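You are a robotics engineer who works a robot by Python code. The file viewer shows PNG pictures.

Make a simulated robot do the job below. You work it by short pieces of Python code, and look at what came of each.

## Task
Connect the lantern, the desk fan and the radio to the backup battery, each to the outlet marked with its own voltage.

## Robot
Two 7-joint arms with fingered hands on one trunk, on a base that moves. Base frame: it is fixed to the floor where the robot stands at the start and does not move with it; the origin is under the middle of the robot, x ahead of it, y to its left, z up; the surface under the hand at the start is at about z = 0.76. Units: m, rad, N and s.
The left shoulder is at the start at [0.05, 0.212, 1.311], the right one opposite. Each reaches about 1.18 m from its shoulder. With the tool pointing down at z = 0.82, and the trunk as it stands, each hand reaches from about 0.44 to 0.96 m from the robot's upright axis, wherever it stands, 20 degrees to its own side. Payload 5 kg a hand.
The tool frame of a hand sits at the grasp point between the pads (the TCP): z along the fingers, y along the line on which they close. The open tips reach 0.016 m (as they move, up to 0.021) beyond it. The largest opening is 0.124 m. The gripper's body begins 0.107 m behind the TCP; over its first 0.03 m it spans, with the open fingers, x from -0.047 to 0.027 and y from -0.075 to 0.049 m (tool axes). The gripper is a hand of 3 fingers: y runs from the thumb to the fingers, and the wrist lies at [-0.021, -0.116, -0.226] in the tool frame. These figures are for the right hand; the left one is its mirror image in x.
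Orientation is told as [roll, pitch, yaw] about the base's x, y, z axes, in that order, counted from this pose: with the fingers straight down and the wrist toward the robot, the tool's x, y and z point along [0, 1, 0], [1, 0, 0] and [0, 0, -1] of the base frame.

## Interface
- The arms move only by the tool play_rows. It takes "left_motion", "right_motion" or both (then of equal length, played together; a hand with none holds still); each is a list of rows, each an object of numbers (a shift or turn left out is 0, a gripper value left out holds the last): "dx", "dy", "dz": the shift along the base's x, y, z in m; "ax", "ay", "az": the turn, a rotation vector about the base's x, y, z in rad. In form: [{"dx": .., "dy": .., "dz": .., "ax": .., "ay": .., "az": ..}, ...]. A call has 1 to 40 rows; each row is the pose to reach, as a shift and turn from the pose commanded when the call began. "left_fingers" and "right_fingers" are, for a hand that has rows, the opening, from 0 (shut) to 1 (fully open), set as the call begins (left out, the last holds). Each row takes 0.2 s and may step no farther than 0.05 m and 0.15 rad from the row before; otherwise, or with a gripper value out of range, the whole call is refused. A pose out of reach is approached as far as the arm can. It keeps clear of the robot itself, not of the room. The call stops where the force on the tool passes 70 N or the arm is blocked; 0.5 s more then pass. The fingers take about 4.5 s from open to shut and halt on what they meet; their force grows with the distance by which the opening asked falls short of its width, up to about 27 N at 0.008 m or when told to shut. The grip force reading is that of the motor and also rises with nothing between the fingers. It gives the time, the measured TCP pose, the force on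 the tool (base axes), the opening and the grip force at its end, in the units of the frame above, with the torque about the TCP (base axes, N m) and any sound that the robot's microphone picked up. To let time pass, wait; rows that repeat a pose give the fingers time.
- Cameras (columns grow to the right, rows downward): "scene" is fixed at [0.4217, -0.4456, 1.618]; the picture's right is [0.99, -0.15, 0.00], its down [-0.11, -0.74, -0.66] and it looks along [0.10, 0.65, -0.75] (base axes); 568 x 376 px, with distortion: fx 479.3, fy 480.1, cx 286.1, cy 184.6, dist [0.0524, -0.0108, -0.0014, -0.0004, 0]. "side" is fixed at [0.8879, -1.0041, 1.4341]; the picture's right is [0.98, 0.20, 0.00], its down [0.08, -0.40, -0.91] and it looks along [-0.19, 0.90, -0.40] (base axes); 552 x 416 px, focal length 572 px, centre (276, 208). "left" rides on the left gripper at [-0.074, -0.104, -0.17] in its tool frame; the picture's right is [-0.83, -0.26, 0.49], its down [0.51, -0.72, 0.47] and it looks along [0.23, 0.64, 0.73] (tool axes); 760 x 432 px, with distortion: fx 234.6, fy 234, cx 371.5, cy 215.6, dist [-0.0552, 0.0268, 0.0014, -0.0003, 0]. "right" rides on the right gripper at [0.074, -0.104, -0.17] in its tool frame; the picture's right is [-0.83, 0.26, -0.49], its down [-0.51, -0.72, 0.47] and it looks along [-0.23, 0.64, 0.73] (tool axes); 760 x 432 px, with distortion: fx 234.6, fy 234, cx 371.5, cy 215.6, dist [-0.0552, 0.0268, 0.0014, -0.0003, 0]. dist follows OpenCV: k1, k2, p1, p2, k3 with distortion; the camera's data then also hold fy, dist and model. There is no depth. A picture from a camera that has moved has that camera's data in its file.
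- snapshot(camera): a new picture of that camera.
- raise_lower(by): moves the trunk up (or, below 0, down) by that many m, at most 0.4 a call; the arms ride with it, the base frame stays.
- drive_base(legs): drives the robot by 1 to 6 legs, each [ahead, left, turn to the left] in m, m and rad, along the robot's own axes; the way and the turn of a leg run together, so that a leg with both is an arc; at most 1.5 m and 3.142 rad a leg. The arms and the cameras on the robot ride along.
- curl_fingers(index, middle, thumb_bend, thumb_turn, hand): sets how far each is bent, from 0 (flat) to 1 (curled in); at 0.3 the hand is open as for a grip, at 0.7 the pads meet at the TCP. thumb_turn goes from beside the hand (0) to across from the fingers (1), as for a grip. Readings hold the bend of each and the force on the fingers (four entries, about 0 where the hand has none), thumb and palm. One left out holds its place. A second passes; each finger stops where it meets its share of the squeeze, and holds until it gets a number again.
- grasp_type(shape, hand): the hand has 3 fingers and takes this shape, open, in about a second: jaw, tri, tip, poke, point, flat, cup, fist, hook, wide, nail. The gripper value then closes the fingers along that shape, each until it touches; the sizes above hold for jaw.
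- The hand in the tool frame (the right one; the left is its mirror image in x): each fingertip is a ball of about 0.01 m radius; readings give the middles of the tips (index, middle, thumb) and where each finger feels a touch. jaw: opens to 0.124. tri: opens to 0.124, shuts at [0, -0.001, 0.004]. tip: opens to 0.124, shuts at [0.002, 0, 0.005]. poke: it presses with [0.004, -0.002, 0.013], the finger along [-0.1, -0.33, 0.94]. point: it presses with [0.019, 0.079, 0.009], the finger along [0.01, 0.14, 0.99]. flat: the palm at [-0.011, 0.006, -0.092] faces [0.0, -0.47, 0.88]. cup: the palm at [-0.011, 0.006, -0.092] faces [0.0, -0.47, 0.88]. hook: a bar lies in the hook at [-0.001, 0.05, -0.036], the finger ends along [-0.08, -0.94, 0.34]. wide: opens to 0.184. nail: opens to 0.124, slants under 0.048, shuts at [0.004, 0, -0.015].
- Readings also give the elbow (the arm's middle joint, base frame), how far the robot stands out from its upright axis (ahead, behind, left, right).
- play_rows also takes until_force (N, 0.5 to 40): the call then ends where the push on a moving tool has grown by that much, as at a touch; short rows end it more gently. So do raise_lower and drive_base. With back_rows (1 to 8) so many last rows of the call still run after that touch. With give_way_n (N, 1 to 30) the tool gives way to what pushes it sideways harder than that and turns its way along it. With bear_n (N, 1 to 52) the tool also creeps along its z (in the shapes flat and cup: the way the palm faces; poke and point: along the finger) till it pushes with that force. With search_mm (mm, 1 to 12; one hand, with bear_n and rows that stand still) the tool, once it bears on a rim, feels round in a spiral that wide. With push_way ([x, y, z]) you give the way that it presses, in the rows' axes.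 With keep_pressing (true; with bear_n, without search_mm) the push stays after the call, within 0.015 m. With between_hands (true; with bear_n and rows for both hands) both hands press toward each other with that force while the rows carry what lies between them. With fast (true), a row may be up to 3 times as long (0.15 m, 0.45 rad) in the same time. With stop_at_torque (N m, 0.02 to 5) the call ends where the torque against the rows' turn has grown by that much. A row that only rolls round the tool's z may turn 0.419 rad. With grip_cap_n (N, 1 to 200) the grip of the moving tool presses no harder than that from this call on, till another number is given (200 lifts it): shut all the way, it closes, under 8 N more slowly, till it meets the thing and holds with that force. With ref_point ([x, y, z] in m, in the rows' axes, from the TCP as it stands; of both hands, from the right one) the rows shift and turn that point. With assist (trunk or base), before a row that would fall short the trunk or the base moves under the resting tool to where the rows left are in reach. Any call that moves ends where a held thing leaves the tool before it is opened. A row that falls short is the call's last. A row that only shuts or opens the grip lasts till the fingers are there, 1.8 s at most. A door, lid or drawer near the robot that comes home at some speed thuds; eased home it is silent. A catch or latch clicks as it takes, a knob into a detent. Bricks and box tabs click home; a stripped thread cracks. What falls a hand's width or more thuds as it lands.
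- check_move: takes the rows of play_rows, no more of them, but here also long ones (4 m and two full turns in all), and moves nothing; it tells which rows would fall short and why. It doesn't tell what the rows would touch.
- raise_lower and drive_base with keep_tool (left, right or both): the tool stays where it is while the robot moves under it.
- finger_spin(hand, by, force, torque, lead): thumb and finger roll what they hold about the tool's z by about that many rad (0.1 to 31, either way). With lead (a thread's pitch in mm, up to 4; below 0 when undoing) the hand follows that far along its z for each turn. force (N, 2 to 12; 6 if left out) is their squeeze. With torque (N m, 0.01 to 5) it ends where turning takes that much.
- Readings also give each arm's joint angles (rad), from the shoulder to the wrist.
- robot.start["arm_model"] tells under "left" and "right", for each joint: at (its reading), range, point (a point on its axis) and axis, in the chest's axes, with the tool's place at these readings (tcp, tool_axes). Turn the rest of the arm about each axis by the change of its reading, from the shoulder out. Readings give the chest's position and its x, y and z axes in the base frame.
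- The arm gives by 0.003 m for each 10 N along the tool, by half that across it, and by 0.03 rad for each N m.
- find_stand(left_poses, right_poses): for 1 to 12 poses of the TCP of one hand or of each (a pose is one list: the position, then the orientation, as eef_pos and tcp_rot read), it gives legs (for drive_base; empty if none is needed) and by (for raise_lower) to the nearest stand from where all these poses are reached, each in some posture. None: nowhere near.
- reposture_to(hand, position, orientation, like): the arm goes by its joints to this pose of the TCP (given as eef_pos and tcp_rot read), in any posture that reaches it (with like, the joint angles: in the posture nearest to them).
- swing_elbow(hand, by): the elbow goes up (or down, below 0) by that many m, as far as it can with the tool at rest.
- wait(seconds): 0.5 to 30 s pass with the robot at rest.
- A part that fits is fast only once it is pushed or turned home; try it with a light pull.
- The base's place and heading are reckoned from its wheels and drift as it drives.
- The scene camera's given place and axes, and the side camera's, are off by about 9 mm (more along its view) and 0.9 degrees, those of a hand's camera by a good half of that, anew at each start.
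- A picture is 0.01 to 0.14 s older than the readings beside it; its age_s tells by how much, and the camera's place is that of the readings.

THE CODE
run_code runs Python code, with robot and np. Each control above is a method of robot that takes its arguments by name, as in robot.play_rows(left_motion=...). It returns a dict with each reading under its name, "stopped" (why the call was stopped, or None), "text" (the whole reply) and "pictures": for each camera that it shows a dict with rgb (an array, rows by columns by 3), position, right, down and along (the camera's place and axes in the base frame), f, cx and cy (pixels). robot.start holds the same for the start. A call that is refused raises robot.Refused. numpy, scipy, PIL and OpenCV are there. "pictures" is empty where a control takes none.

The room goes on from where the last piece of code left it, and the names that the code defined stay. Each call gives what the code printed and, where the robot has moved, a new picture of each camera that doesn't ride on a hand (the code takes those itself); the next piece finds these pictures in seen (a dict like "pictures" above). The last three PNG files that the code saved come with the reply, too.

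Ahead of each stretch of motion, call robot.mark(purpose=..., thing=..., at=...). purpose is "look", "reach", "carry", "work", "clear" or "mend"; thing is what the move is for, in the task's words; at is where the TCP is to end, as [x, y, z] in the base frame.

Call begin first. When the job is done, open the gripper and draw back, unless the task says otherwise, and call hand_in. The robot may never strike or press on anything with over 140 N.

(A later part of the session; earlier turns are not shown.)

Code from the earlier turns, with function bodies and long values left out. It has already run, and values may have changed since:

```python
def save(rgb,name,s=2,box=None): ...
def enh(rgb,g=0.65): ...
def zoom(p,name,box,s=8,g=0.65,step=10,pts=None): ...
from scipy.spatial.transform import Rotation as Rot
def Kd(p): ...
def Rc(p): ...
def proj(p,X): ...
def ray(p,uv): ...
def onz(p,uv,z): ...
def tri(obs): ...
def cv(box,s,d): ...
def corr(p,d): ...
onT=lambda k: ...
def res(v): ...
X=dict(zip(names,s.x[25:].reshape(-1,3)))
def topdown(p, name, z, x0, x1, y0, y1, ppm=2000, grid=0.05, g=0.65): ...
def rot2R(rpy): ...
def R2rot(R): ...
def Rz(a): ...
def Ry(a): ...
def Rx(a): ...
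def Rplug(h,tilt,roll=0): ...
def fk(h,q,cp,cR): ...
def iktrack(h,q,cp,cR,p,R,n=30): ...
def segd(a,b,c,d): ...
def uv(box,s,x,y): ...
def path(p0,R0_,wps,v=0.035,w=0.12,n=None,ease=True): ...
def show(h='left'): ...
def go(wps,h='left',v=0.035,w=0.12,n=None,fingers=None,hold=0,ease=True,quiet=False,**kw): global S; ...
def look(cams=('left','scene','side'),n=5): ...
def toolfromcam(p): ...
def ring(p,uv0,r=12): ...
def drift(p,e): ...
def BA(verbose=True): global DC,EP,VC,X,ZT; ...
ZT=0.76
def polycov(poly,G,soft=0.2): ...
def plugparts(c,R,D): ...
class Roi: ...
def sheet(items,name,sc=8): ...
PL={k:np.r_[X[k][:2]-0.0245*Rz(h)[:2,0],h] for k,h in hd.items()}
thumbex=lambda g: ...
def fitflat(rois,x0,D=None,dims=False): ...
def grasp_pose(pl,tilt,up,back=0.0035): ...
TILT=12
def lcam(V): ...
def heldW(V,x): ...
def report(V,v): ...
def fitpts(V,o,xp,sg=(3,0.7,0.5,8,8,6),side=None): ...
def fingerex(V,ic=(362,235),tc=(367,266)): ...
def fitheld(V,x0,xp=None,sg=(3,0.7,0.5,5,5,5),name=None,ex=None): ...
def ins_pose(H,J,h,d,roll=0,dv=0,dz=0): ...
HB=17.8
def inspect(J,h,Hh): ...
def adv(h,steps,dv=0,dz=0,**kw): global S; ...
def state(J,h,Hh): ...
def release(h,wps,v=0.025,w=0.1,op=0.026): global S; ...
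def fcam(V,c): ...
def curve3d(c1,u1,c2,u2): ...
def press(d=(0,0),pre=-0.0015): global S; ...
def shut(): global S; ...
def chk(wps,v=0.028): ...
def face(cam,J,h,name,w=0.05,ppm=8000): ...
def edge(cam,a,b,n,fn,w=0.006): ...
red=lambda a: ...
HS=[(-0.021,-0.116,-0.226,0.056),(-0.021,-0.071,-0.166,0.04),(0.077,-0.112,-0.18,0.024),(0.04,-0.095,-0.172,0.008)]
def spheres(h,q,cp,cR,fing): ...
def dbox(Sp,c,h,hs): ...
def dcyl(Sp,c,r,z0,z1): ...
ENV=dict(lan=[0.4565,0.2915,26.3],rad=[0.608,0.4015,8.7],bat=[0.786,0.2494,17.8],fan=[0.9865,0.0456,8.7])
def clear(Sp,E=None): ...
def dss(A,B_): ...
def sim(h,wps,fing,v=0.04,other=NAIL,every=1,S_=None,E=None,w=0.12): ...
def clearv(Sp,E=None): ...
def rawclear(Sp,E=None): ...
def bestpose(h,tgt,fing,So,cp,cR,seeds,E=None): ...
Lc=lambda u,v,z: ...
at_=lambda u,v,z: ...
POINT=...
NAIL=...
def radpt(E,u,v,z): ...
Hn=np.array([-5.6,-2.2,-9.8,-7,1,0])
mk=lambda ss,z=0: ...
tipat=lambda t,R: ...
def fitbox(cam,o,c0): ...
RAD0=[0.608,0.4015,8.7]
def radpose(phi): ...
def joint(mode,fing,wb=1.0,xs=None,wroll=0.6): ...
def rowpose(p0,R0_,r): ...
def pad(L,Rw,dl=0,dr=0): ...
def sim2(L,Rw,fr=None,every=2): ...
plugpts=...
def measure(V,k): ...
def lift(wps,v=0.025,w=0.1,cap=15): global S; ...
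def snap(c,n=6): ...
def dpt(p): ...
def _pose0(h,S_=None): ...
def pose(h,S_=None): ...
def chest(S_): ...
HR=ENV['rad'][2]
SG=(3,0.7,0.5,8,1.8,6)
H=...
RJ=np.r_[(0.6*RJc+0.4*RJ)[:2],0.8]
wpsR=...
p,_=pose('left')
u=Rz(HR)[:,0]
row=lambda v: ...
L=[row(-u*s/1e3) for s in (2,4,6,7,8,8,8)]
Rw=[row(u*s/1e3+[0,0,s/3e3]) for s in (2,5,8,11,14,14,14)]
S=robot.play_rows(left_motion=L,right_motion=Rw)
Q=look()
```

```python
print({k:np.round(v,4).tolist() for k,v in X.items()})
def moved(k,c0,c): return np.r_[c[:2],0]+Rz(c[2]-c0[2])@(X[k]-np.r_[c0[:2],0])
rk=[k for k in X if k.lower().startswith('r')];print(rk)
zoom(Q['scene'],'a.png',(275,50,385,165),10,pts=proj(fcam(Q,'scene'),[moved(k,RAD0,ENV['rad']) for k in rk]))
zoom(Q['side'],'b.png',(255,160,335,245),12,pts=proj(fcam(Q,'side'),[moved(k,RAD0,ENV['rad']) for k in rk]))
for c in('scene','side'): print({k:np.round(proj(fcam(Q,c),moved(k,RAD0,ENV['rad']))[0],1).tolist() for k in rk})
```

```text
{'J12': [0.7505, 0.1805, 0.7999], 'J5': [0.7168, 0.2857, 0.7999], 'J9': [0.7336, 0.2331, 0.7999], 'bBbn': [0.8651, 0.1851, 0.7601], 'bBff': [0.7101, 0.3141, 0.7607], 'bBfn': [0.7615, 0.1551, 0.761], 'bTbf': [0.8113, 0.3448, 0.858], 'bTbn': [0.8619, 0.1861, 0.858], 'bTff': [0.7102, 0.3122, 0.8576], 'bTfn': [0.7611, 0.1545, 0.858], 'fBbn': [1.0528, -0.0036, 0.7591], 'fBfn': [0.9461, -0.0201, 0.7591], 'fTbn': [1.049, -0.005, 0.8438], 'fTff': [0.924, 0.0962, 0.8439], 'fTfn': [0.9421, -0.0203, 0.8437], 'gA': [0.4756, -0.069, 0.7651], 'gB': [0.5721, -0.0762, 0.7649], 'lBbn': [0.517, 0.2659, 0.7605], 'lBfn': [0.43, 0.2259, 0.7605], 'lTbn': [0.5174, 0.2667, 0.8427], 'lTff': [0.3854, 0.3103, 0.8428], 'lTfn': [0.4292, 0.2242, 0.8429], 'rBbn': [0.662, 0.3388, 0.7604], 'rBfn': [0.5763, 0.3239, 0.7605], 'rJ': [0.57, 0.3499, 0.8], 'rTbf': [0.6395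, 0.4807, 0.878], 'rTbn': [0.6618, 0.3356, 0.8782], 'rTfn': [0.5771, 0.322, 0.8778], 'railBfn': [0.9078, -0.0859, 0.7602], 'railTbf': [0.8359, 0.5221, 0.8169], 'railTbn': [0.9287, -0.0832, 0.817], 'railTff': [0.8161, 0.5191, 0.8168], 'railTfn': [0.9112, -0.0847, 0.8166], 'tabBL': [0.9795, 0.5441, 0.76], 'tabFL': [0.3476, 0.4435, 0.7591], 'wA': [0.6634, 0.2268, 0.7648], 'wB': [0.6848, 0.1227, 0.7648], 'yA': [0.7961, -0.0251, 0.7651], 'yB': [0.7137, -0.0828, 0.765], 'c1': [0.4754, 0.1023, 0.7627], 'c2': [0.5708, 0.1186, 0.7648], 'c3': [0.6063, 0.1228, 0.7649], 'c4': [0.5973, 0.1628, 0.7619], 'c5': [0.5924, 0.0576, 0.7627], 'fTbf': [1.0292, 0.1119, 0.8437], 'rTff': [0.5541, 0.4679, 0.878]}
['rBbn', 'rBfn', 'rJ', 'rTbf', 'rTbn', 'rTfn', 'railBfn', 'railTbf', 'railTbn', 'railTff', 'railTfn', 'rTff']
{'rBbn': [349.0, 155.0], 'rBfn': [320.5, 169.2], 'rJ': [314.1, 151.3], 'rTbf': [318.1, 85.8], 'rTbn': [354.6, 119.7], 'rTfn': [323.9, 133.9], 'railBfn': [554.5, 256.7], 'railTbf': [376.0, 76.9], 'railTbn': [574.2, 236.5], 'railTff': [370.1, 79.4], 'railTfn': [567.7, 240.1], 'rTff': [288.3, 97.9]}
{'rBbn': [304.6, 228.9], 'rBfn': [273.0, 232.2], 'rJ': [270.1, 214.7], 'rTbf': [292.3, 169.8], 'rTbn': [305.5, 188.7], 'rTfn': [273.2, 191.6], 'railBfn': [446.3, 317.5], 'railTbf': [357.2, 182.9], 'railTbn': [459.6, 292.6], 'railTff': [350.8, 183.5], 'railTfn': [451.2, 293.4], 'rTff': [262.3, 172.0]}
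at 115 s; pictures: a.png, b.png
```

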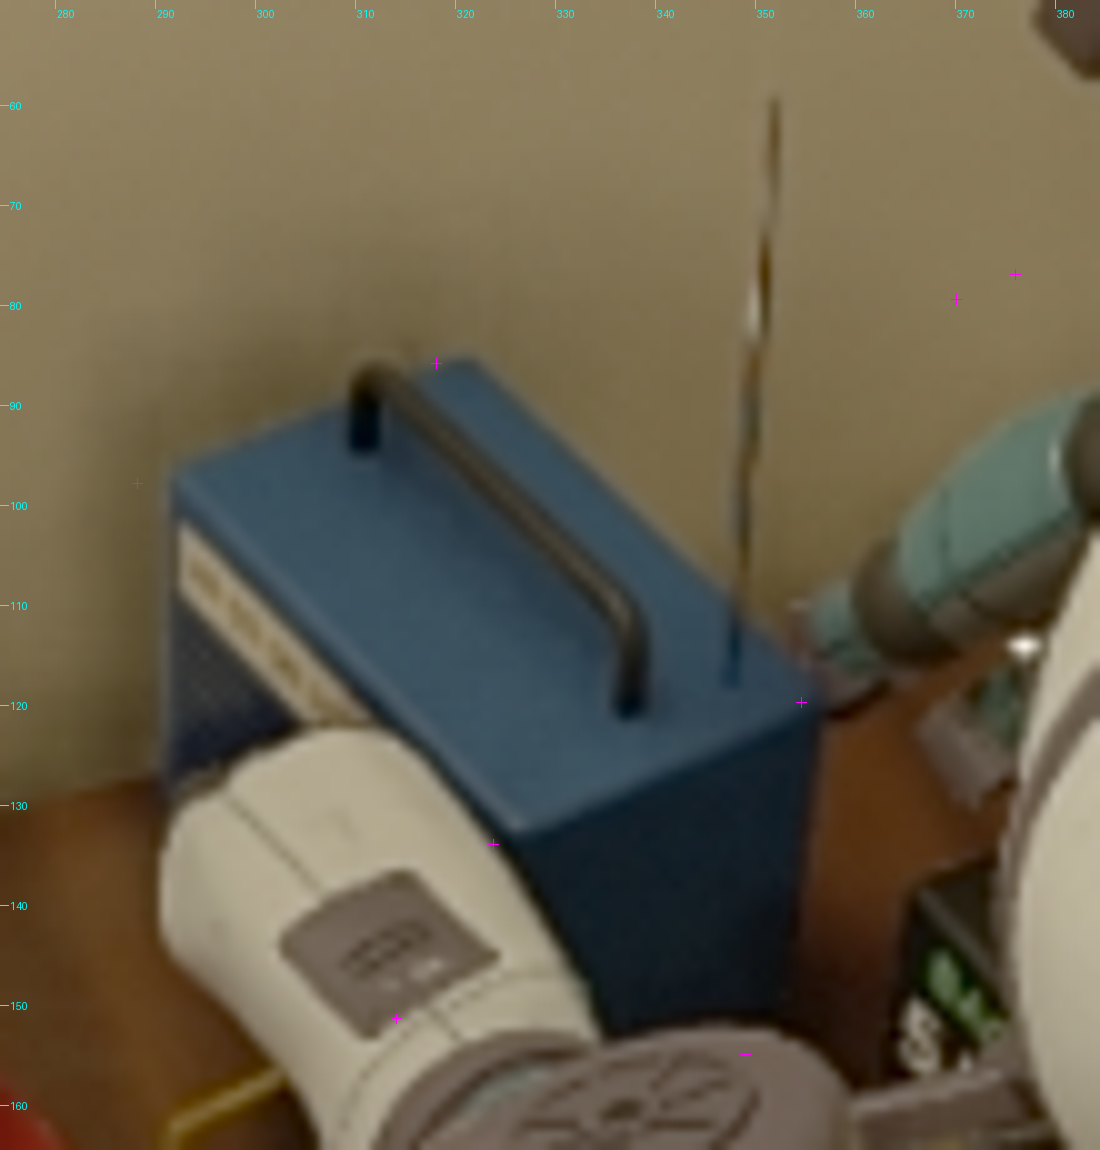

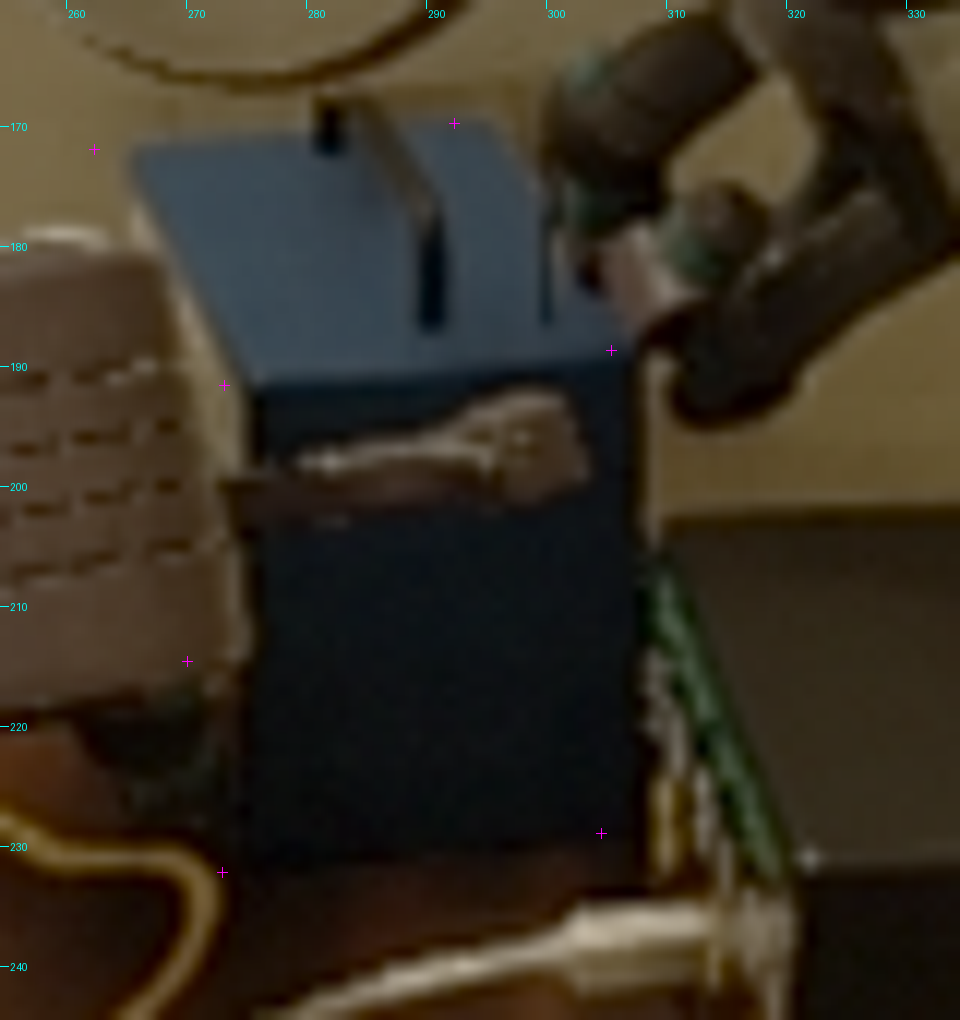

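```python
ENV['rad']=fitbox(fcam(Q,'scene'),dict(rTff=(291.3,97.0),rTbf=(321.3,85.0),rTbn=(357.3,119.0),rTfn=(326.7,133.1)),RAD0)
p0,R0_=pose('left');print(p0,np.degrees(R2rot(R0_)))
cp,cR=chest(S);print(clear(spheres('left',S['left_joint angles'],cp,cR,NAIL)))
Rn=Rplug(0,TILT).T
print('now h,roll', Rot.from_matrix(R0_@Rn@Rz(H[3])@Ry(H[4])).as_euler('ZYX',degrees=True), Rot.from_matrix(R0_@Rn).as_euler('ZYX',degrees=True))
gp=grasp_pose(PL['gA']+[0,0,4],TILT,0.04,back=0.02);print(gp[0])
zt=R0_[:,2]
wl=[(p0-zt*0.018+Rz(HR)@[-0.002,0,0],R0_),((0.589,0.29,0.832),R0_),((0.592,0.20,0.865),Rplug(18,TILT,16)),((0.545,0.06,0.86),Rplug(-40,TILT,0)),gp]
sim('left',wl,NAIL,other=POINT,v=0.03)
```

```text
[ 0.6317  0.4072 22.8253] moved 0.024 [ 0.  -0.1 -0.1  0.1  0.1  0.1 -0.1 -0.1]
[0.5894 0.3465 0.7916] [-16.4047 -25.6316 118.8021]
{'lan': (0.046, 8), 'rad': (0.007, 16), 'tab': (0.021, 15)}
now h,roll [23.014   0.0283 25.9187] [26.8936 -3.9705 25.6978]
[ 0.4753 -0.0258  0.794 ]
0 [0.587 0.341 0.803] [ 0.59  0.18 -0.16  1.62 -0.94 -1.76  1.66] e 0.000 elb [0.18 0.05 0.86] {'lan': (0.043, 10), 'rad': (0.012, 16), 'tab': (0.032, 15)} arm (0.065, (2, 1))
1 [0.587 0.323 0.817] [ 0.58  0.13 -0.14  1.66 -1.   -1.77  1.61] e 0.000 elb [0.18 0.03 0.86] {'lan': (0.041, 10), 'rad': (0.019, 20), 'tab': (0.046, 15)} arm (0.062, (2, 1))
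2 [0.589 0.295 0.83 ] [ 0.57  0.06 -0.12  1.7  -1.07 -1.77  1.57] e 0.000 elb [0.19 0.   0.85] {'lan': (0.044, 10), 'rad': (0.029, 20)} arm (0.049, (0, 22))
3 [0.59  0.266 0.843] [ 0.56 -0.01 -0.11  1.75 -1.12 -1.77  1.51] e 0.000 elb [ 0.19 -0.03  0.85] {'lan': (0.047, 22), 'rad': (0.042, 20)} arm (0.033, (0, 23))
4 [0.591 0.236 0.856] [ 0.55 -0.06 -0.1   1.82 -1.11 -1.76  1.41] e 0.000 elb [ 0.2  -0.06  0.85] {} arm (0.013, (0, 23))
5 [0.592 0.209 0.864] [ 0.53 -0.1  -0.1   1.89 -1.07 -1.76  1.33] e 0.000 elb [ 0.2  -0.08  0.85] {} arm (0.005, (0, 23))
6 [0.592 0.187 0.865] [ 0.51 -0.11 -0.11  1.94 -1.03 -1.75  1.27] e 0.000 elb [ 0.19 -0.09  0.85] {} arm (0.008, (2, 22))
7 [0.59  0.168 0.865] [ 0.48 -0.12 -0.12  1.99 -0.96 -1.74  1.21] e 0.000 elb [ 0.17 -0.09  0.85] {} arm (0.005, (2, 23))
8 [0.586 0.15  0.865] [ 0.45 -0.11 -0.13  2.05 -0.89 -1.72  1.14] e 0.000 elb [ 0.16 -0.1   0.84] {} arm (0.008, (2, 23))
9 [0.581 0.134 0.864] [ 0.42 -0.1  -0.13  2.11 -0.79 -1.7   1.06] e 0.000 elb [ 0.14 -0.1   0.84] {} arm (0.017, (2, 23))
10 [0.575 0.118 0.864] [ 0.38 -0.08 -0.13  2.16 -0.69 -1.68  0.97] e 0.000 elb [ 0.13 -0.09  0.84] {} arm (0.031, (2, 23))
11 [0.568 0.104 0.863] [ 0.35 -0.06 -0.13  2.21 -0.57 -1.67  0.89] e 0.000 elb [ 0.11 -0.09  0.83] {} arm (0.045, (2, 24))
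12 [0.561 0.09  0.862] [ 0.32 -0.03 -0.12  2.25 -0.45 -1.65  0.81] e 0.000 elb [ 0.09 -0.08  0.83] {} arm (0.055, (2, 24))
13 [0.553 0.076 0.861] [ 0.3   0.   -0.11  2.29 -0.34 -1.63  0.74] e 0.000 elb [ 0.08 -0.07  0.83] {} arm (0.07, (2, 24))
14 [0.546 0.062 0.86 ] [ 0.27  0.03 -0.11  2.31 -0.23 -1.61  0.67] e 0.000 elb [ 0.06 -0.06  0.83] {} arm (0.086, (2, 24))
15 [0.539 0.049 0.858] [ 0.25  0.07 -0.11  2.34 -0.14 -1.58  0.61] e 0.000 elb [ 0.04 -0.05  0.83] {} arm (0.091, (2, 26))
16 [0.53  0.035 0.852] [ 0.22  0.1  -0.12  2.35 -0.04 -1.55  0.55] e 0.000 elb [ 0.02 -0.03  0.83] {} arm (0.1, (2, 26))
17 [0.521 0.023 0.844] [ 0.19  0.14 -0.12  2.35  0.05 -1.51  0.49] e 0.000 elb [ 0.01 -0.02  0.84] {} arm (0.112, (2, 26))
18 [0.511 0.01  0.834] [ 0.16  0.19 -0.12  2.35  0.14 -1.47  0.42] e 0.000 elb [-0.01 -0.    0.84] {} arm (0.129, (2, 26))
19 [ 0.501 -0.001  0.823] [ 0.14  0.23 -0.13  2.35  0.23 -1.42  0.35] e 0.000 elb [-0.03  0.01  0.85] {} arm (0.147, (2, 26))
20 [ 0.489 -0.013  0.81 ] [ 0.12  0.28 -0.15  2.34  0.32 -1.38  0.28] e 0.000 elb [-0.04  0.03  0.85] {} arm (0.167, (2, 26))
21 [ 0.48  -0.022  0.799] [ 0.1   0.32 -0.16  2.33  0.38 -1.34  0.21] e 0.000 elb [-0.06  0.04  0.86] {'tab': (0.044, 21)} arm (0.184, (2, 26))
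22 [ 0.475 -0.026  0.794] [ 0.09  0.34 -0.17  2.32  0.41 -1.32  0.18] e 0.000 elb [-0.06  0.05  0.86] {'tab': (0.039, 21)} arm (0.193, (2, 26))
23 every row is in reach
at 115 s; pictures: scene, side
```

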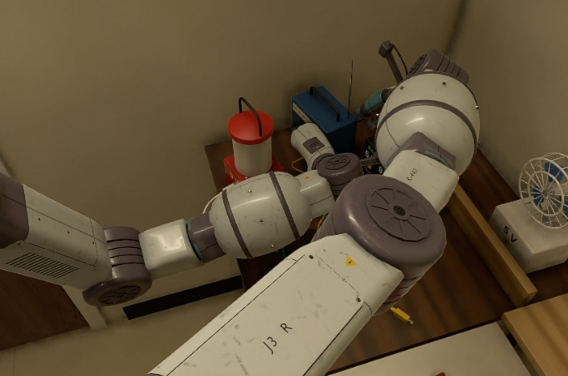

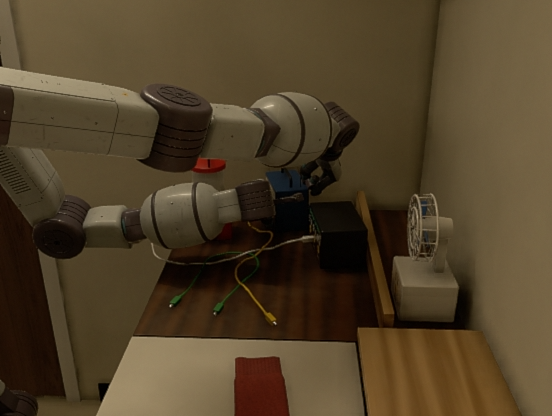

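```python
pr,Rr=pose('right')
PARK=(np.array([0.72,-0.40,0.96]),rot2R(np.radians([0,0,12])))
wr=[(wpsR[1][0]+[0.005,0,0],wpsR[1][1]),(np.array([0.76,0.0,1.02]),wpsR[0][1]),PARK]
Rw=path(pr,Rr,wr,0.04,0.12)
L=path(p0,R0_,wl,0.03,0.125)
L,Rw=pad(L,Rw,dl=4)
print(len(L));ok=sim2(L,Rw,every=1)
```

```text
27
0 e 0.000 0.000 L {'lan': (0.044, 8), 'rad': (0.008, 16), 'tab': (0.021, 15)} R {'rad': (0.016, 17), 'ant': (0.027, 20), 'bat': (0.032, 18)} (0.071, (2, 19))
1 e 0.000 0.000 L {'lan': (0.044, 8), 'rad': (0.008, 16), 'tab': (0.021, 15)} R {'rad': (0.039, 17), 'ant': (0.048, 17)} (0.072, (2, 19))
2 e 0.000 0.000 L {'lan': (0.044, 8), 'rad': (0.008, 16), 'tab': (0.021, 15)} R {} (0.079, (2, 19))
3 e 0.000 0.000 L {'lan': (0.044, 8), 'rad': (0.008, 16), 'tab': (0.021, 15)} R {} (0.081, (2, 19))
4 e 0.000 0.000 L {'lan': (0.043, 10), 'rad': (0.012, 16), 'tab': (0.031, 15)} R {} (0.079, (2, 19))
5 e 0.000 0.000 L {'lan': (0.04, 10), 'rad': (0.019, 16), 'tab': (0.046, 15)} R {} (0.077, (2, 19))
6 e 0.000 0.000 L {'lan': (0.043, 10), 'rad': (0.029, 20)} R {} (0.077, (2, 19))
7 e 0.000 0.000 L {'lan': (0.046, 22), 'rad': (0.04, 20)} R {} (0.072, (2, 14))
8 e 0.000 0.000 L {} R {} (0.066, (2, 14))
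9 e 0.000 0.000 L {} R {} (0.069, (2, 14))
10 e 0.000 0.000 L {} R {} (0.08, (2, 14))
11 e 0.000 0.000 L {} R {} (0.097, (2, 14))
12 e 0.000 0.000 L {} R {} (0.119, (2, 14))
13 e 0.000 0.000 L {} R {} (0.145, (2, 14))
14 e 0.000 0.000 L {} R {} (0.174, (2, 14))
15 e 0.000 0.000 L {} R {} (0.205, (2, 14))
16 e 0.000 0.000 L {} R {} (0.238, (2, 14))
17 e 0.000 0.000 L {} R {} (0.255, (2, 2))
18 e 0.000 0.000 L {} R {} (0.263, (2, 2))
19 e 0.000 0.000 L {} R {} (0.271, (2, 2))
20 e 0.000 0.000 L {} R {} (0.279, (2, 2))
21 e 0.000 0.000 L {} R {} (0.288, (2, 2))
22 e 0.000 0.000 L {} R {} (0.299, (2, 2))
23 e 0.000 0.000 L {} R {} (0.312, (2, 2))
24 e 0.000 0.000 L {} R {} (0.326, (2, 2))
25 e 0.000 0.000 L {'tab': (0.045, 21)} R {} (0.339, (2, 2))
26 e 0.000 0.000 L {'tab': (0.039, 21)} R {} (0.346, (2, 2))
[ 0.09  0.34 -0.17  2.32  0.41 -1.32  0.18] [ 1.67  1.34 -1.63  2.32 -2.46  1.16 -1.82]
27 ['every row is in reach']
at 115 s; pictures: scene, side
```

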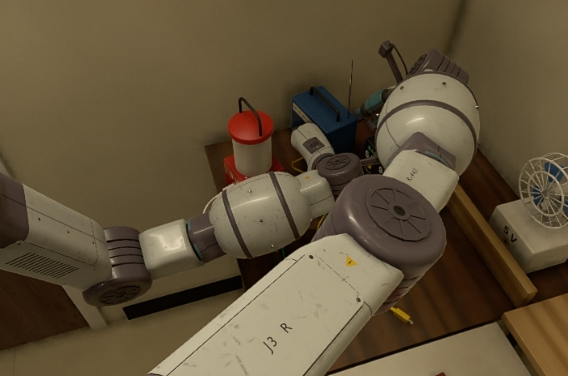

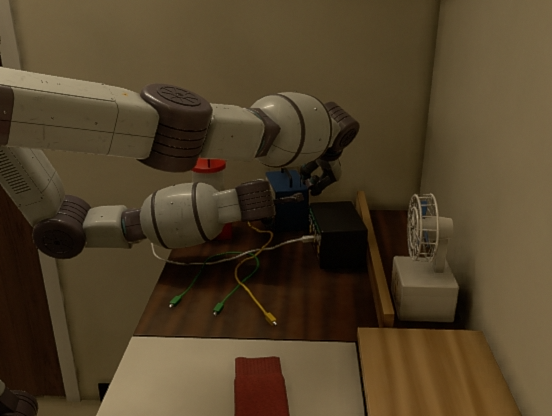

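```python
robot.mark(purpose='reach',thing='green plug for the 5 V outlet',at=list(map(float,gp[0])))
S=robot.play_rows(left_motion=L,right_motion=Rw,left_fingers=0.023/0.124);show();show('right')
Q=look();m=measure(Q,'gA')
u=proj(lcam(Q),np.r_[m[:2],ZT+.0045])[0].astype(int)
PLs=PL['gA'].copy();PL['gA']=m
zoom(Q['left'],'a.png',(u[0]-60,u[1]-50,u[0]+60,u[1]+50),9,pts=proj(lcam(Q),plugpts('gA')))
zoom(Q['side'],'b.png',(140,150,380,340),5)
```

```text
t 121.3 stop None pos [ 0.4709 -0.0234  0.7939] rot [-0.206  0.003  0.05 ] F [-0.3, -0.6, -0.3] M [-0.03, -0.02, 0.0] open 0.0246 grip 0.0 [0.1, 0.1, 0.0, 0.1, 0.0, 0.0]
   tips [[-0.0051, 0.0216, -0.0152], [0.0133, -0.0052, -0.0565], [-0.0031, -0.0216, -0.0168]] q [ 0.166  0.592 -0.34   2.323  0.424 -1.21   0.45 ] elbow [-0.0615  0.1591  0.9083]
    left joints allow a turn about the tool's z of : [4.189, -1.92]
    right joints allow a turn about the tool's z of : [5.236, -0.698]
    stops so far : 1
t 121.3 stop None pos [ 0.7168 -0.3971  0.9612] rot [-0.001  0.003  0.216] F [0.2, 0.7, -0.1] M [-0.02, -0.02, -0.01] open 0.1189 grip 0.1 [0.0, 0.0, 0.0, 0.1, 0.0, 0.1]
   tips [[0.0181, 0.0767, -0.0002], [-0.0141, -0.0093, -0.0687], [0.0229, 0.0366, -0.0326]] q [ 1.63   1.332 -1.588  2.325 -2.454  1.176 -1.833] elbow [ 0.4776 -0.8565  1.271 ]
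    left joints allow a turn about the tool's z of : [4.189, -1.92]
    right joints allow a turn about the tool's z of : [5.236, -0.698]
    stops so far : 1
view 38
gA [  0.4762  -0.0463 -91.5626] -> [  0.4771  -0.0436 -98.8294] 1.2694276703921354
at 121 s; pictures: scene, side, a.png, b.png
```

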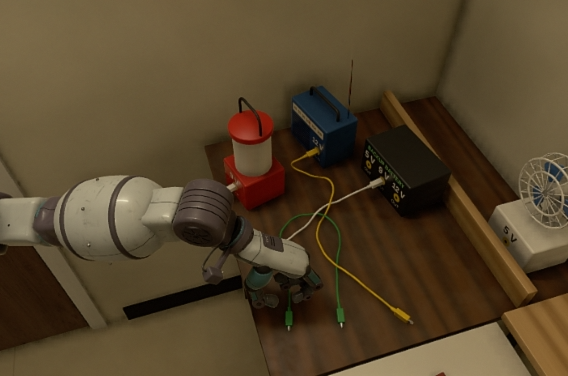

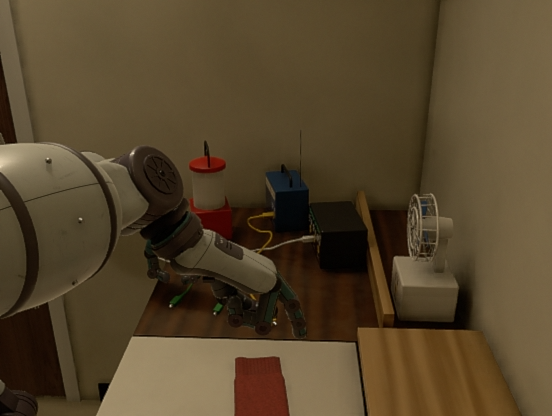

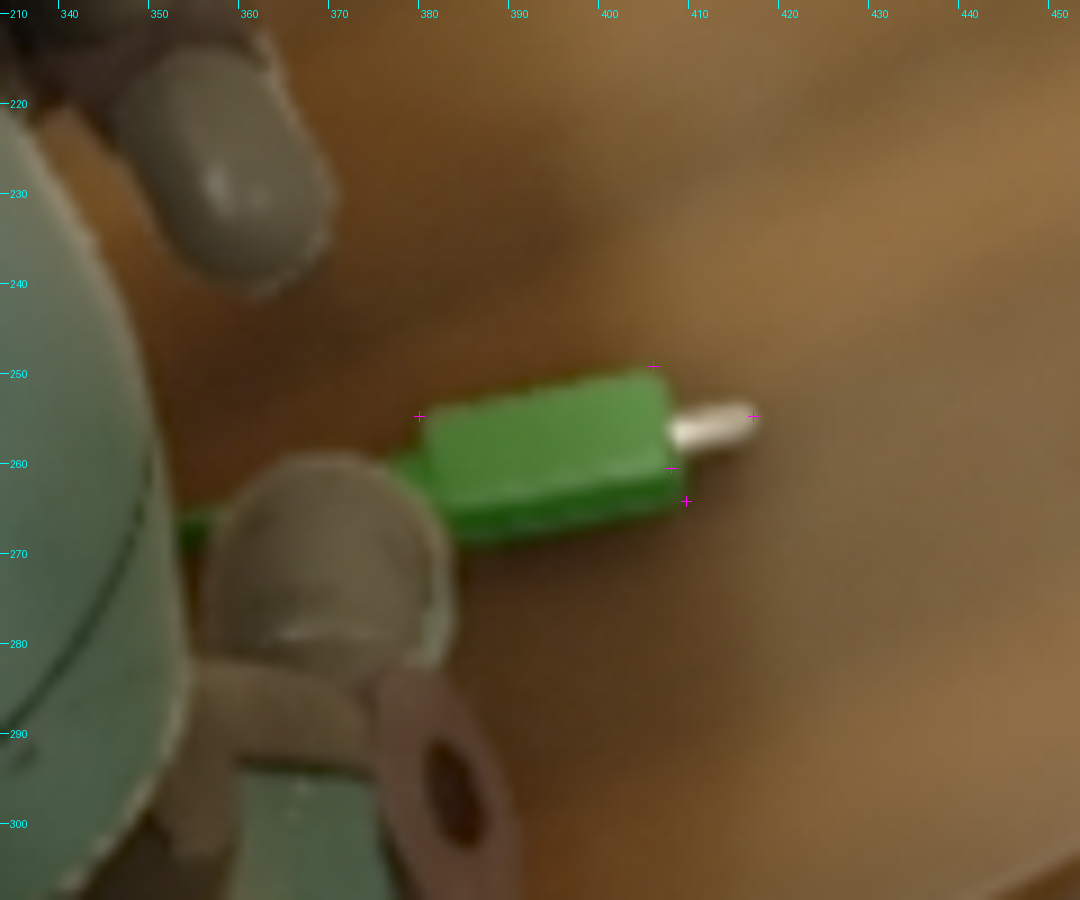

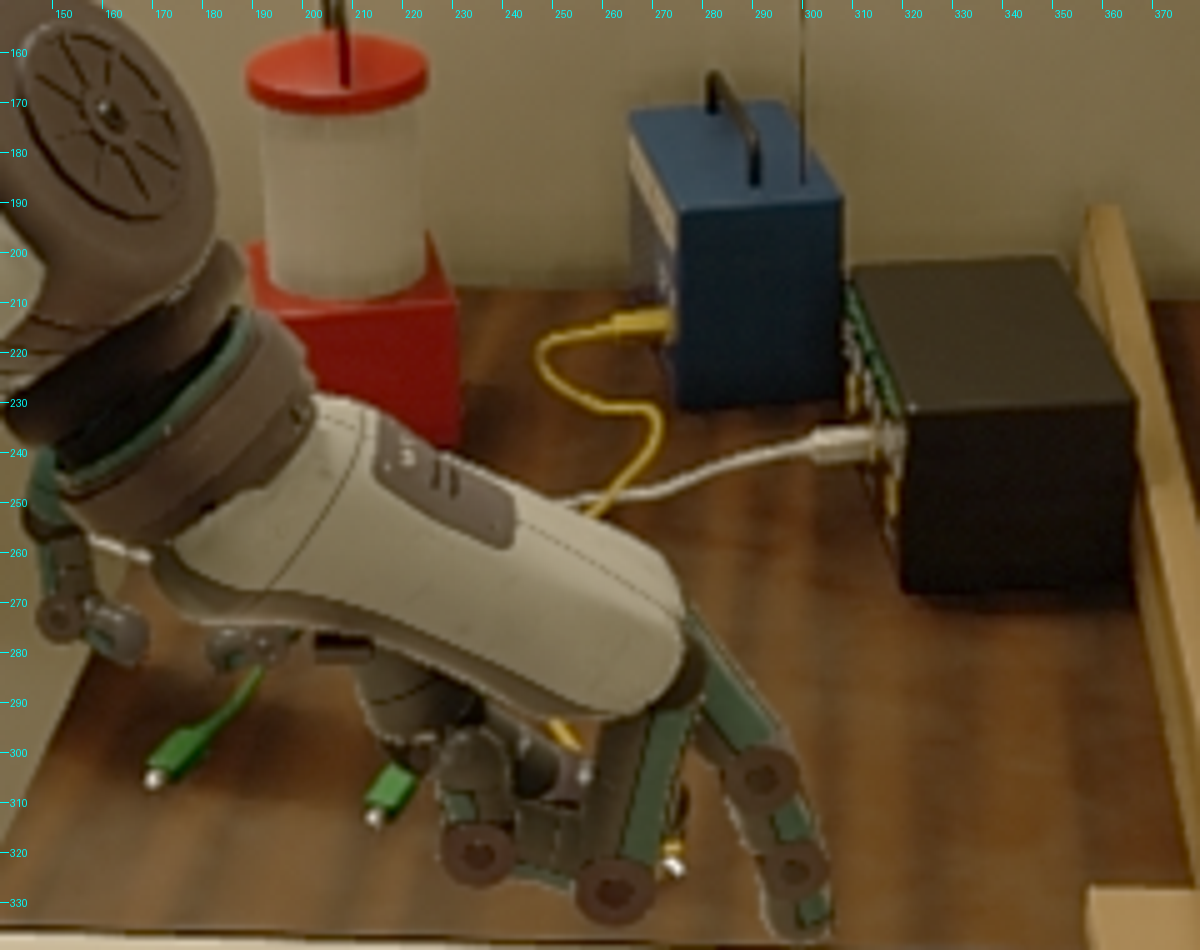

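```python
g=grasp_pose(m+[0,0,3],TILT,0.002,back=0.003)
robot.mark(purpose='reach',thing='green plug for the 5 V outlet',at=list(map(float,g[0])))
go([grasp_pose(m+[0,0,3],TILT,0.018,back=0.005),g],v=0.012,w=0.08)
Q=look(('left',))
zoom(Q['left'],'a.png',(335,200,445,300),10,pts=np.vstack([proj(lcam(Q),plugpts('gA')),[[369,251]]]))
print(pose('left')[0],g[0])
```

```text
t 123.0 stop None pos [ 0.4743 -0.041   0.7567] rot [-0.21   0.    -0.105] F [-0.1, -0.2, 0.2] M [-0.04, -0.07, 0.01] open 0.0246 grip 0.1 [0.0, 0.0, 0.0, 0.0, 0.1, 0.1]
   tips [[-0.0051, 0.0216, -0.0152], [0.0133, -0.0052, -0.0565], [-0.0031, -0.0216, -0.0168]] q [ 0.197  0.618 -0.41   2.231  0.515 -1.105  0.311] elbow [-0.0502  0.17    0.9106]
    left joints allow a turn about the tool's z of : [4.014, -2.094]
    stops so far : 1
view 39
[ 0.4777 -0.0394  0.7556] [ 0.4774 -0.04    0.756 ]
at 123 s; pictures: scene, side, a.png
```

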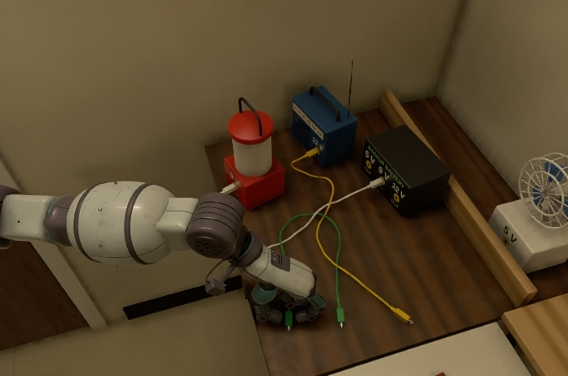

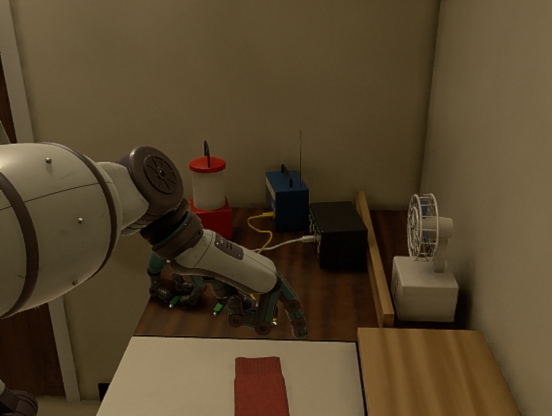

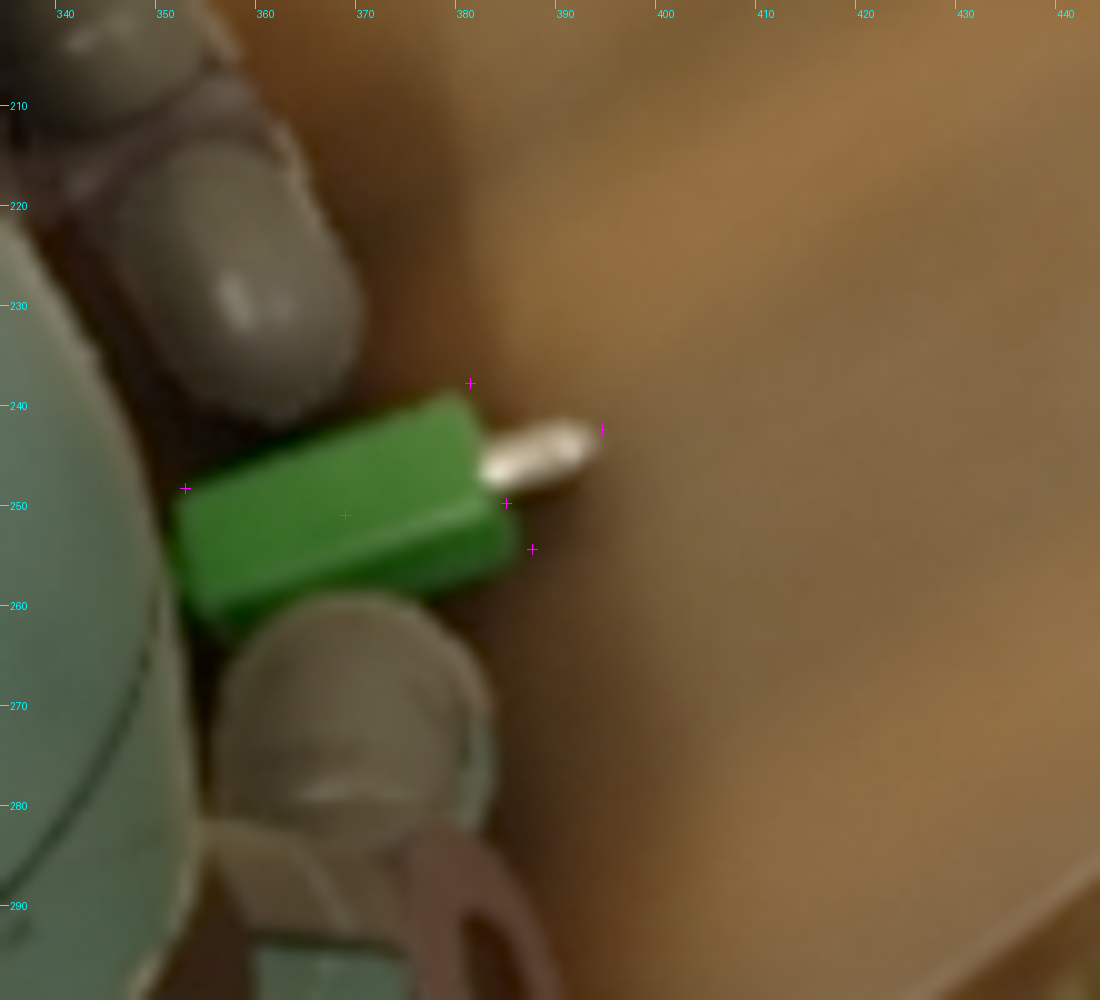

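```python
robot.mark(purpose='reach',thing='green plug for the 5 V outlet',at=list(map(float,g[0]+[0,0.001,-0.002])))
if press((0.0002,0.001),pre=-0.0025): shut()
Q=look(('left',))
zoom(Q['left'],'a.png',(335,200,445,300),10)
```

```text
press None [ 0.4776 -0.0403  0.7543] [0.4738, -0.0404, 0.7541] [-0.77, 0.2, 3.87] [[0.0022, 0.0132, -0.0058], None, [0.0016, -0.0135, -0.006]]
t 126.1 stop None pos [ 0.4736 -0.0403  0.7537] rot [-0.21   0.    -0.105] F [-0.4, -0.3, 2.5] M [-0.01, 0.02, 0.03] open 0.0079 grip 5.2 [4.2, 0.1, 0.0, 0.0, 6.2, 0.0]
   tips [[-0.0052, 0.0115, -0.0142], [0.0114, -0.0057, -0.0628], [-0.0036, -0.017, -0.0166]] q [ 0.195  0.618 -0.412  2.225  0.513 -1.098  0.309] elbow [-0.0532  0.1728  0.9107]
    left_touch : [[-0.0055, 0.0049, -0.0133], None, [-0.0012, -0.0091, -0.0128]]
    left joints allow a turn about the tool's z of : [4.014, -1.571]
    stops so far : 1
view 40
at 126 s; pictures: scene, side, a.png
```

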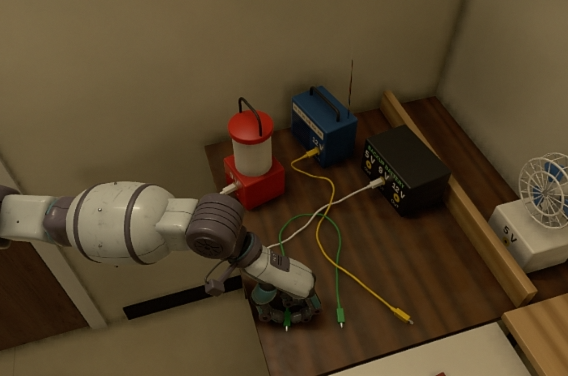

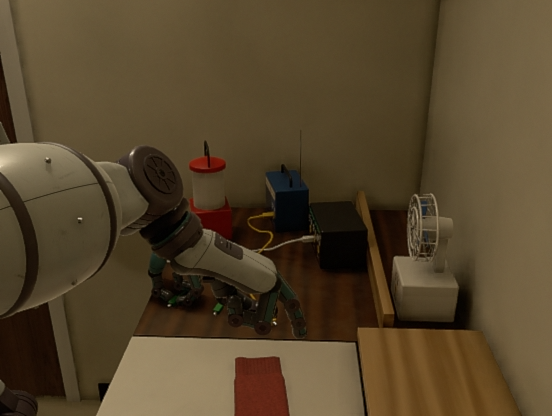

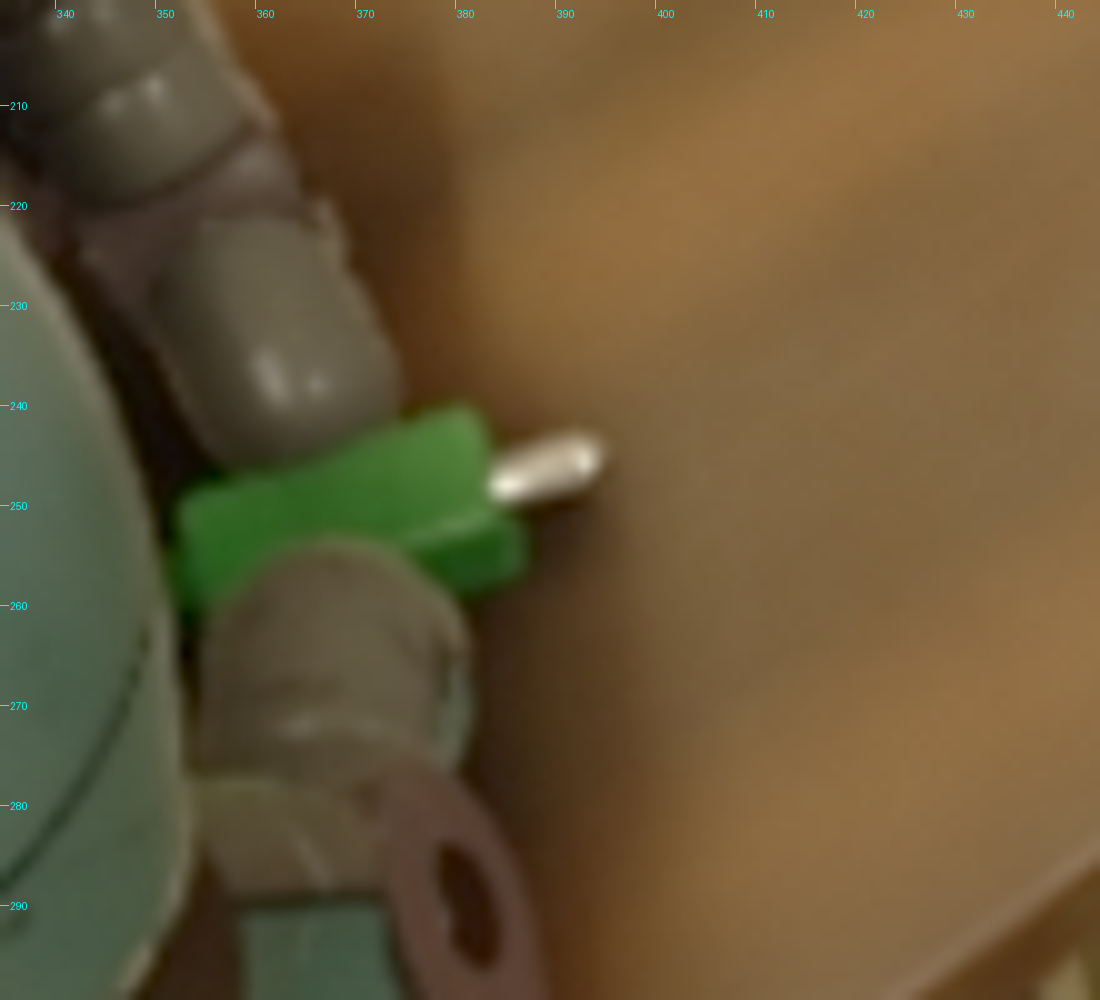

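```python
print(HS); print(SG,Hn)
H=fitpts(Q,cv((335,200,445,300),10,dict(tip=(604,452),ff=(477,402),fn=(510,515),fb=(535,568),rf=(176,495))),np.array([-6.5,-2.4,-9.3,-6,1.5,0]),sg=SG);print(H)
J5=X['J5'].copy();cp,cR=chest(S)
def c9(Sp):
    v=np.minimum(dbox(Sp,X['J9']-0.0138*Rz(HB)[:,0],HB,[.0138,.0064,.0045]),dbox(Sp,X['J9']-0.045*Rz(HB)[:,0]-[0,0,0.001],HB,[.02,.003,.003]));return round(v.min(),4),int(v.argmin())
for r in (-12,-8,-4,0,4,8):
    for d in (0.008,-0.0095):
        p,R=ins_pose(H,J5,HB,d,r)
        q,e,pts=iktrack('left',S['left_joint angles'],cp,cR,p,R);Sp=spheres('left',q,cp,cR,NAIL)
        print(r,d,np.round(q,2),'%.3f'%e,clear(Sp),c9(Sp))
```

```text
[(-0.021, -0.116, -0.226, 0.056), (-0.021, -0.071, -0.166, 0.04), (0.077, -0.112, -0.18, 0.024), (0.04, -0.095, -0.172, 0.008), (np.float64(-0.024), np.float64(-0.05), np.float64(-0.14), 0.02), (np.float64(0.006), np.float64(-0.05), np.float64(-0.14), 0.02), (np.float64(-0.022333333333333334), np.float64(-0.023333333333333338), np.float64(-0.12333333333333335), 0.02), (np.float64(0.007666666666666667), np.float64(-0.023333333333333338), np.float64(-0.12333333333333335), 0.02), (np.float64(-0.020666666666666667), np.float64(0.003333333333333327), np.float64(-0.10666666666666669), 0.02), (np.float64(0.009333333333333332), np.float64(0.003333333333333327), np.float64(-0.10666666666666669), 0.02), (np.float64(-0.019), np.float64(0.03), np.float64(-0.09000000000000001), 0.02), (np.float64(0.011), np.float64(0.03), np.float64(-0.09000000000000001), 0.02)]
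(3, 0.7, 0.5, 8, 1.8, 6) [-5.6 -2.2 -9.8 -7.   1.   0. ]
held [-6.  -2.4 -9.4 -3.   3.  -2.7] tip [ 0.4711 -0.0667  0.7631] tip in tool [-0.0284 -0.0036 -0.0034] heading -99.0 pitch(down) 3.1
  res [ 0.6 -0.5 -0.5 -0.7 -0.3  0.6 -0.9  0.3  1.3  0.3  0.2  0.1 -0.2  0.4  0.8 -0.5]
[-5.9559 -2.357  -9.4148 -3.0065  3.0209 -2.7423]
-12 0.008 [ 0.72  0.05  0.06  1.6  -0.41 -1.73  1.53] 0.000 {'lan': (0.045, 26), 'rad': (-0.002, 19), 'ant': (0.028, 11), 'bat': (0.024, 20), 'tab': (0.03, 20)} (np.float64(0.0084), 15)
-12 -0.0095 [ 0.75  0.06  0.05  1.55 -0.41 -1.71  1.54] 0.000 {'lan': (0.046, 26), 'rad': (-0.001, 19), 'ant': (0.019, 11), 'bat': (0.007, 15), 'tab': (0.03, 20)} (np.float64(0.0069), 15)
-8 0.008 [ 0.71  0.03  0.05  1.6  -0.49 -1.71  1.52] 0.000 {'rad': (-0.001, 19), 'ant': (0.032, 11), 'bat': (0.024, 20), 'tab': (0.032, 21)} (np.float64(0.0055), 15)
-8 -0.0095 [ 0.75  0.04  0.04  1.55 -0.49 -1.7   1.53] 0.000 {'rad': (0.001, 19), 'ant': (0.023, 11), 'bat': (0.007, 20), 'tab': (0.032, 21)} (np.float64(0.0038), 15)
-4 0.008 [ 0.71  0.01  0.04  1.59 -0.58 -1.69  1.52] 0.000 {'rad': (0.001, 19), 'ant': (0.036, 11), 'bat': (0.024, 20), 'tab': (0.033, 21)} (np.float64(0.0028), 15)
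-4 -0.0095 [ 0.74  0.02  0.03  1.54 -0.58 -1.67  1.53] 0.000 {'rad': (0.002, 19), 'ant': (0.028, 11), 'bat': (0.007, 20), 'tab': (0.033, 21)} (np.float64(0.0006), 15)
0 0.008 [ 0.7  -0.    0.03  1.58 -0.66 -1.66  1.51] 0.000 {'rad': (0.003, 19), 'ant': (0.04, 18), 'bat': (0.024, 20), 'tab': (0.034, 21)} (np.float64(0.0003), 15)
0 -0.0095 [ 0.74 -0.    0.02  1.53 -0.66 -1.65  1.53] 0.000 {'rad': (0.004, 19), 'ant': (0.033, 18), 'bat': (0.007, 20), 'tab': (0.034, 21)} (np.float64(-0.0024), 15)
4 0.008 [ 0.7  -0.02  0.02  1.57 -0.75 -1.64  1.51] 0.000 {'rad': (0.005, 19), 'ant': (0.041, 18), 'bat': (0.024, 20), 'tab': (0.034, 16)} (np.float64(-0.0016), 15)
4 -0.0095 [ 0.73 -0.02  0.01  1.52 -0.74 -1.63  1.53] 0.000 {'rad': (0.006, 19), 'ant': (0.035, 18), 'bat': (0.007, 20), 'tab': (0.034, 16)} (np.float64(-0.0052), 15)
8 0.008 [ 0.69 -0.04  0.01  1.56 -0.83 -1.61  1.52] 0.000 {'rad': (0.007, 19), 'ant': (0.042, 19), 'bat': (0.024, 20), 'tab': (0.033, 16)} (np.float64(-0.0031), 15)
8 -0.0095 [ 0.73 -0.04  0.01  1.5  -0.82 -1.6   1.53] 0.000 {'rad': (0.009, 19), 'ant': (0.037, 19), 'bat': (0.007, 20), 'tab': (0.033, 16)} (np.float64(-0.0071), 15)
at 126 s; pictures: none, as the robot has not moved
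```

```python
roll=-5
view=ins_pose(H,J5,HB,0.022,roll,dv=-0.014,dz=0.028);print(view[0])
p0,R0_=pose('left')
wl=[(p0+[0.005,0.01,0.05],Rplug(-90,TILT)),((0.56,0.075,0.845),Rplug(-38,TILT)),((0.64,0.2,0.845),Rplug(12,TILT,-3)),view]
ok=sim('left',wl,NAIL,other=POINT,v=0.03,every=2)
```

```text
[0.6744 0.2587 0.8171]
0 [ 0.477 -0.039  0.767] [ 0.2   0.62 -0.4   2.25  0.5  -1.13  0.34] e 0.000 elb [-0.05  0.17  0.91] {'tab': (0.012, 21)} arm (0.357, (2, 2))
2 [ 0.485 -0.027  0.808] [ 0.21  0.59 -0.35  2.32  0.45 -1.24  0.45] e 0.000 elb [-0.04  0.17  0.91] {} arm (0.332, (2, 2))
4 [ 0.501 -0.004  0.826] [ 0.22  0.52 -0.31  2.34  0.32 -1.34  0.59] e 0.000 elb [-0.03  0.14  0.89] {} arm (0.311, (2, 2))
6 [0.523 0.024 0.837] [ 0.25  0.43 -0.28  2.33  0.16 -1.45  0.74] e 0.000 elb [-0.01  0.11  0.87] {} arm (0.292, (2, 2))
8 [0.546 0.055 0.844] [ 0.3   0.34 -0.26  2.3  -0.02 -1.56  0.87] e 0.000 elb [0.03 0.08 0.86] {} arm (0.283, (2, 2))
10 [0.568 0.086 0.845] [ 0.35  0.26 -0.24  2.23 -0.17 -1.64  1.  ] e 0.000 elb [0.06 0.05 0.85] {} arm (0.29, (2, 2))
12 [0.588 0.117 0.845] [ 0.42  0.18 -0.22  2.14 -0.32 -1.74  1.12] e 0.000 elb [0.1  0.03 0.84] {} arm (0.313, (2, 2))
14 [0.609 0.15  0.845] [ 0.49  0.05 -0.14  2.03 -0.49 -1.79  1.19] e 0.000 elb [ 0.16 -0.01  0.84] {} arm (0.322, (0, 2))
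16 [0.632 0.186 0.845] [ 0.58 -0.09 -0.    1.91 -0.66 -1.78  1.22] e 0.000 elb [ 0.21 -0.06  0.86] {} arm (0.326, (26, 2))
18 [0.657 0.229 0.835] [ 0.67 -0.12  0.09  1.77 -0.71 -1.74  1.31] e 0.000 elb [ 0.25 -0.06  0.87] {'rad': (0.035, 19)} arm (0.34, (26, 2))
20 [0.674 0.259 0.817] [ 0.71 -0.11  0.14  1.68 -0.69 -1.69  1.39] e 0.000 elb [ 0.27 -0.05  0.88] {'rad': (0.013, 19), 'ant': (0.047, 19), 'bat': (0.038, 20)} arm (0.36, (27, 2))
21 every row is in reach
at 126 s; pictures: scene, side
```

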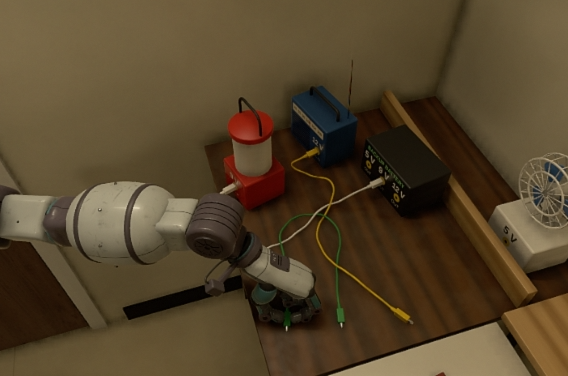

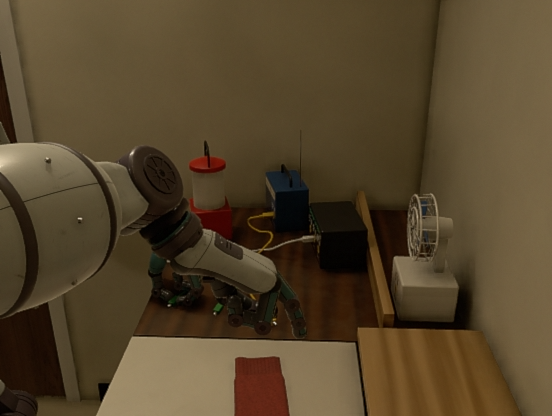

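```python
robot.mark(purpose='carry',thing='green plug to the 5 V outlet',at=list(map(float,view[0])))
ok=lift(wl,v=0.028,w=0.11,cap=18)
Q=inspect(J5,HB,H)
zoom(Q['left'],'c.png',(200,80,600,400),3)
```

```text
every row is in reach
t 131.6 stop None pos [0.6713 0.2583 0.8161] rot [-0.259  0.087  1.932] F [0.6, -0.4, -0.4] M [-0.02, 0.02, 0.02] open 0.0063 grip 8.4 [11.8, 0.1, 0.0, 0.0, 11.9, 0.1]
   tips [[-0.0052, 0.0115, -0.0142], [0.0121, -0.0028, -0.0717], [-0.0032, -0.0154, -0.0171]] q [ 0.702  0.093 -0.061  1.676 -0.48  -1.806  1.569] elbow [0.2336 0.0341 0.8764]
    left_touch : [[-0.0033, 0.0047, -0.0118], None, [-0.0015, -0.008, -0.0137]]
    left joints allow a turn about the tool's z of : [5.236, -2.443]
    stops so far : 1
view 41
tip rel jack (along,left,up) mm [-22.3 -16.1  27.9]
at 132 s; pictures: scene, side, a.png, b.png, c.png
```

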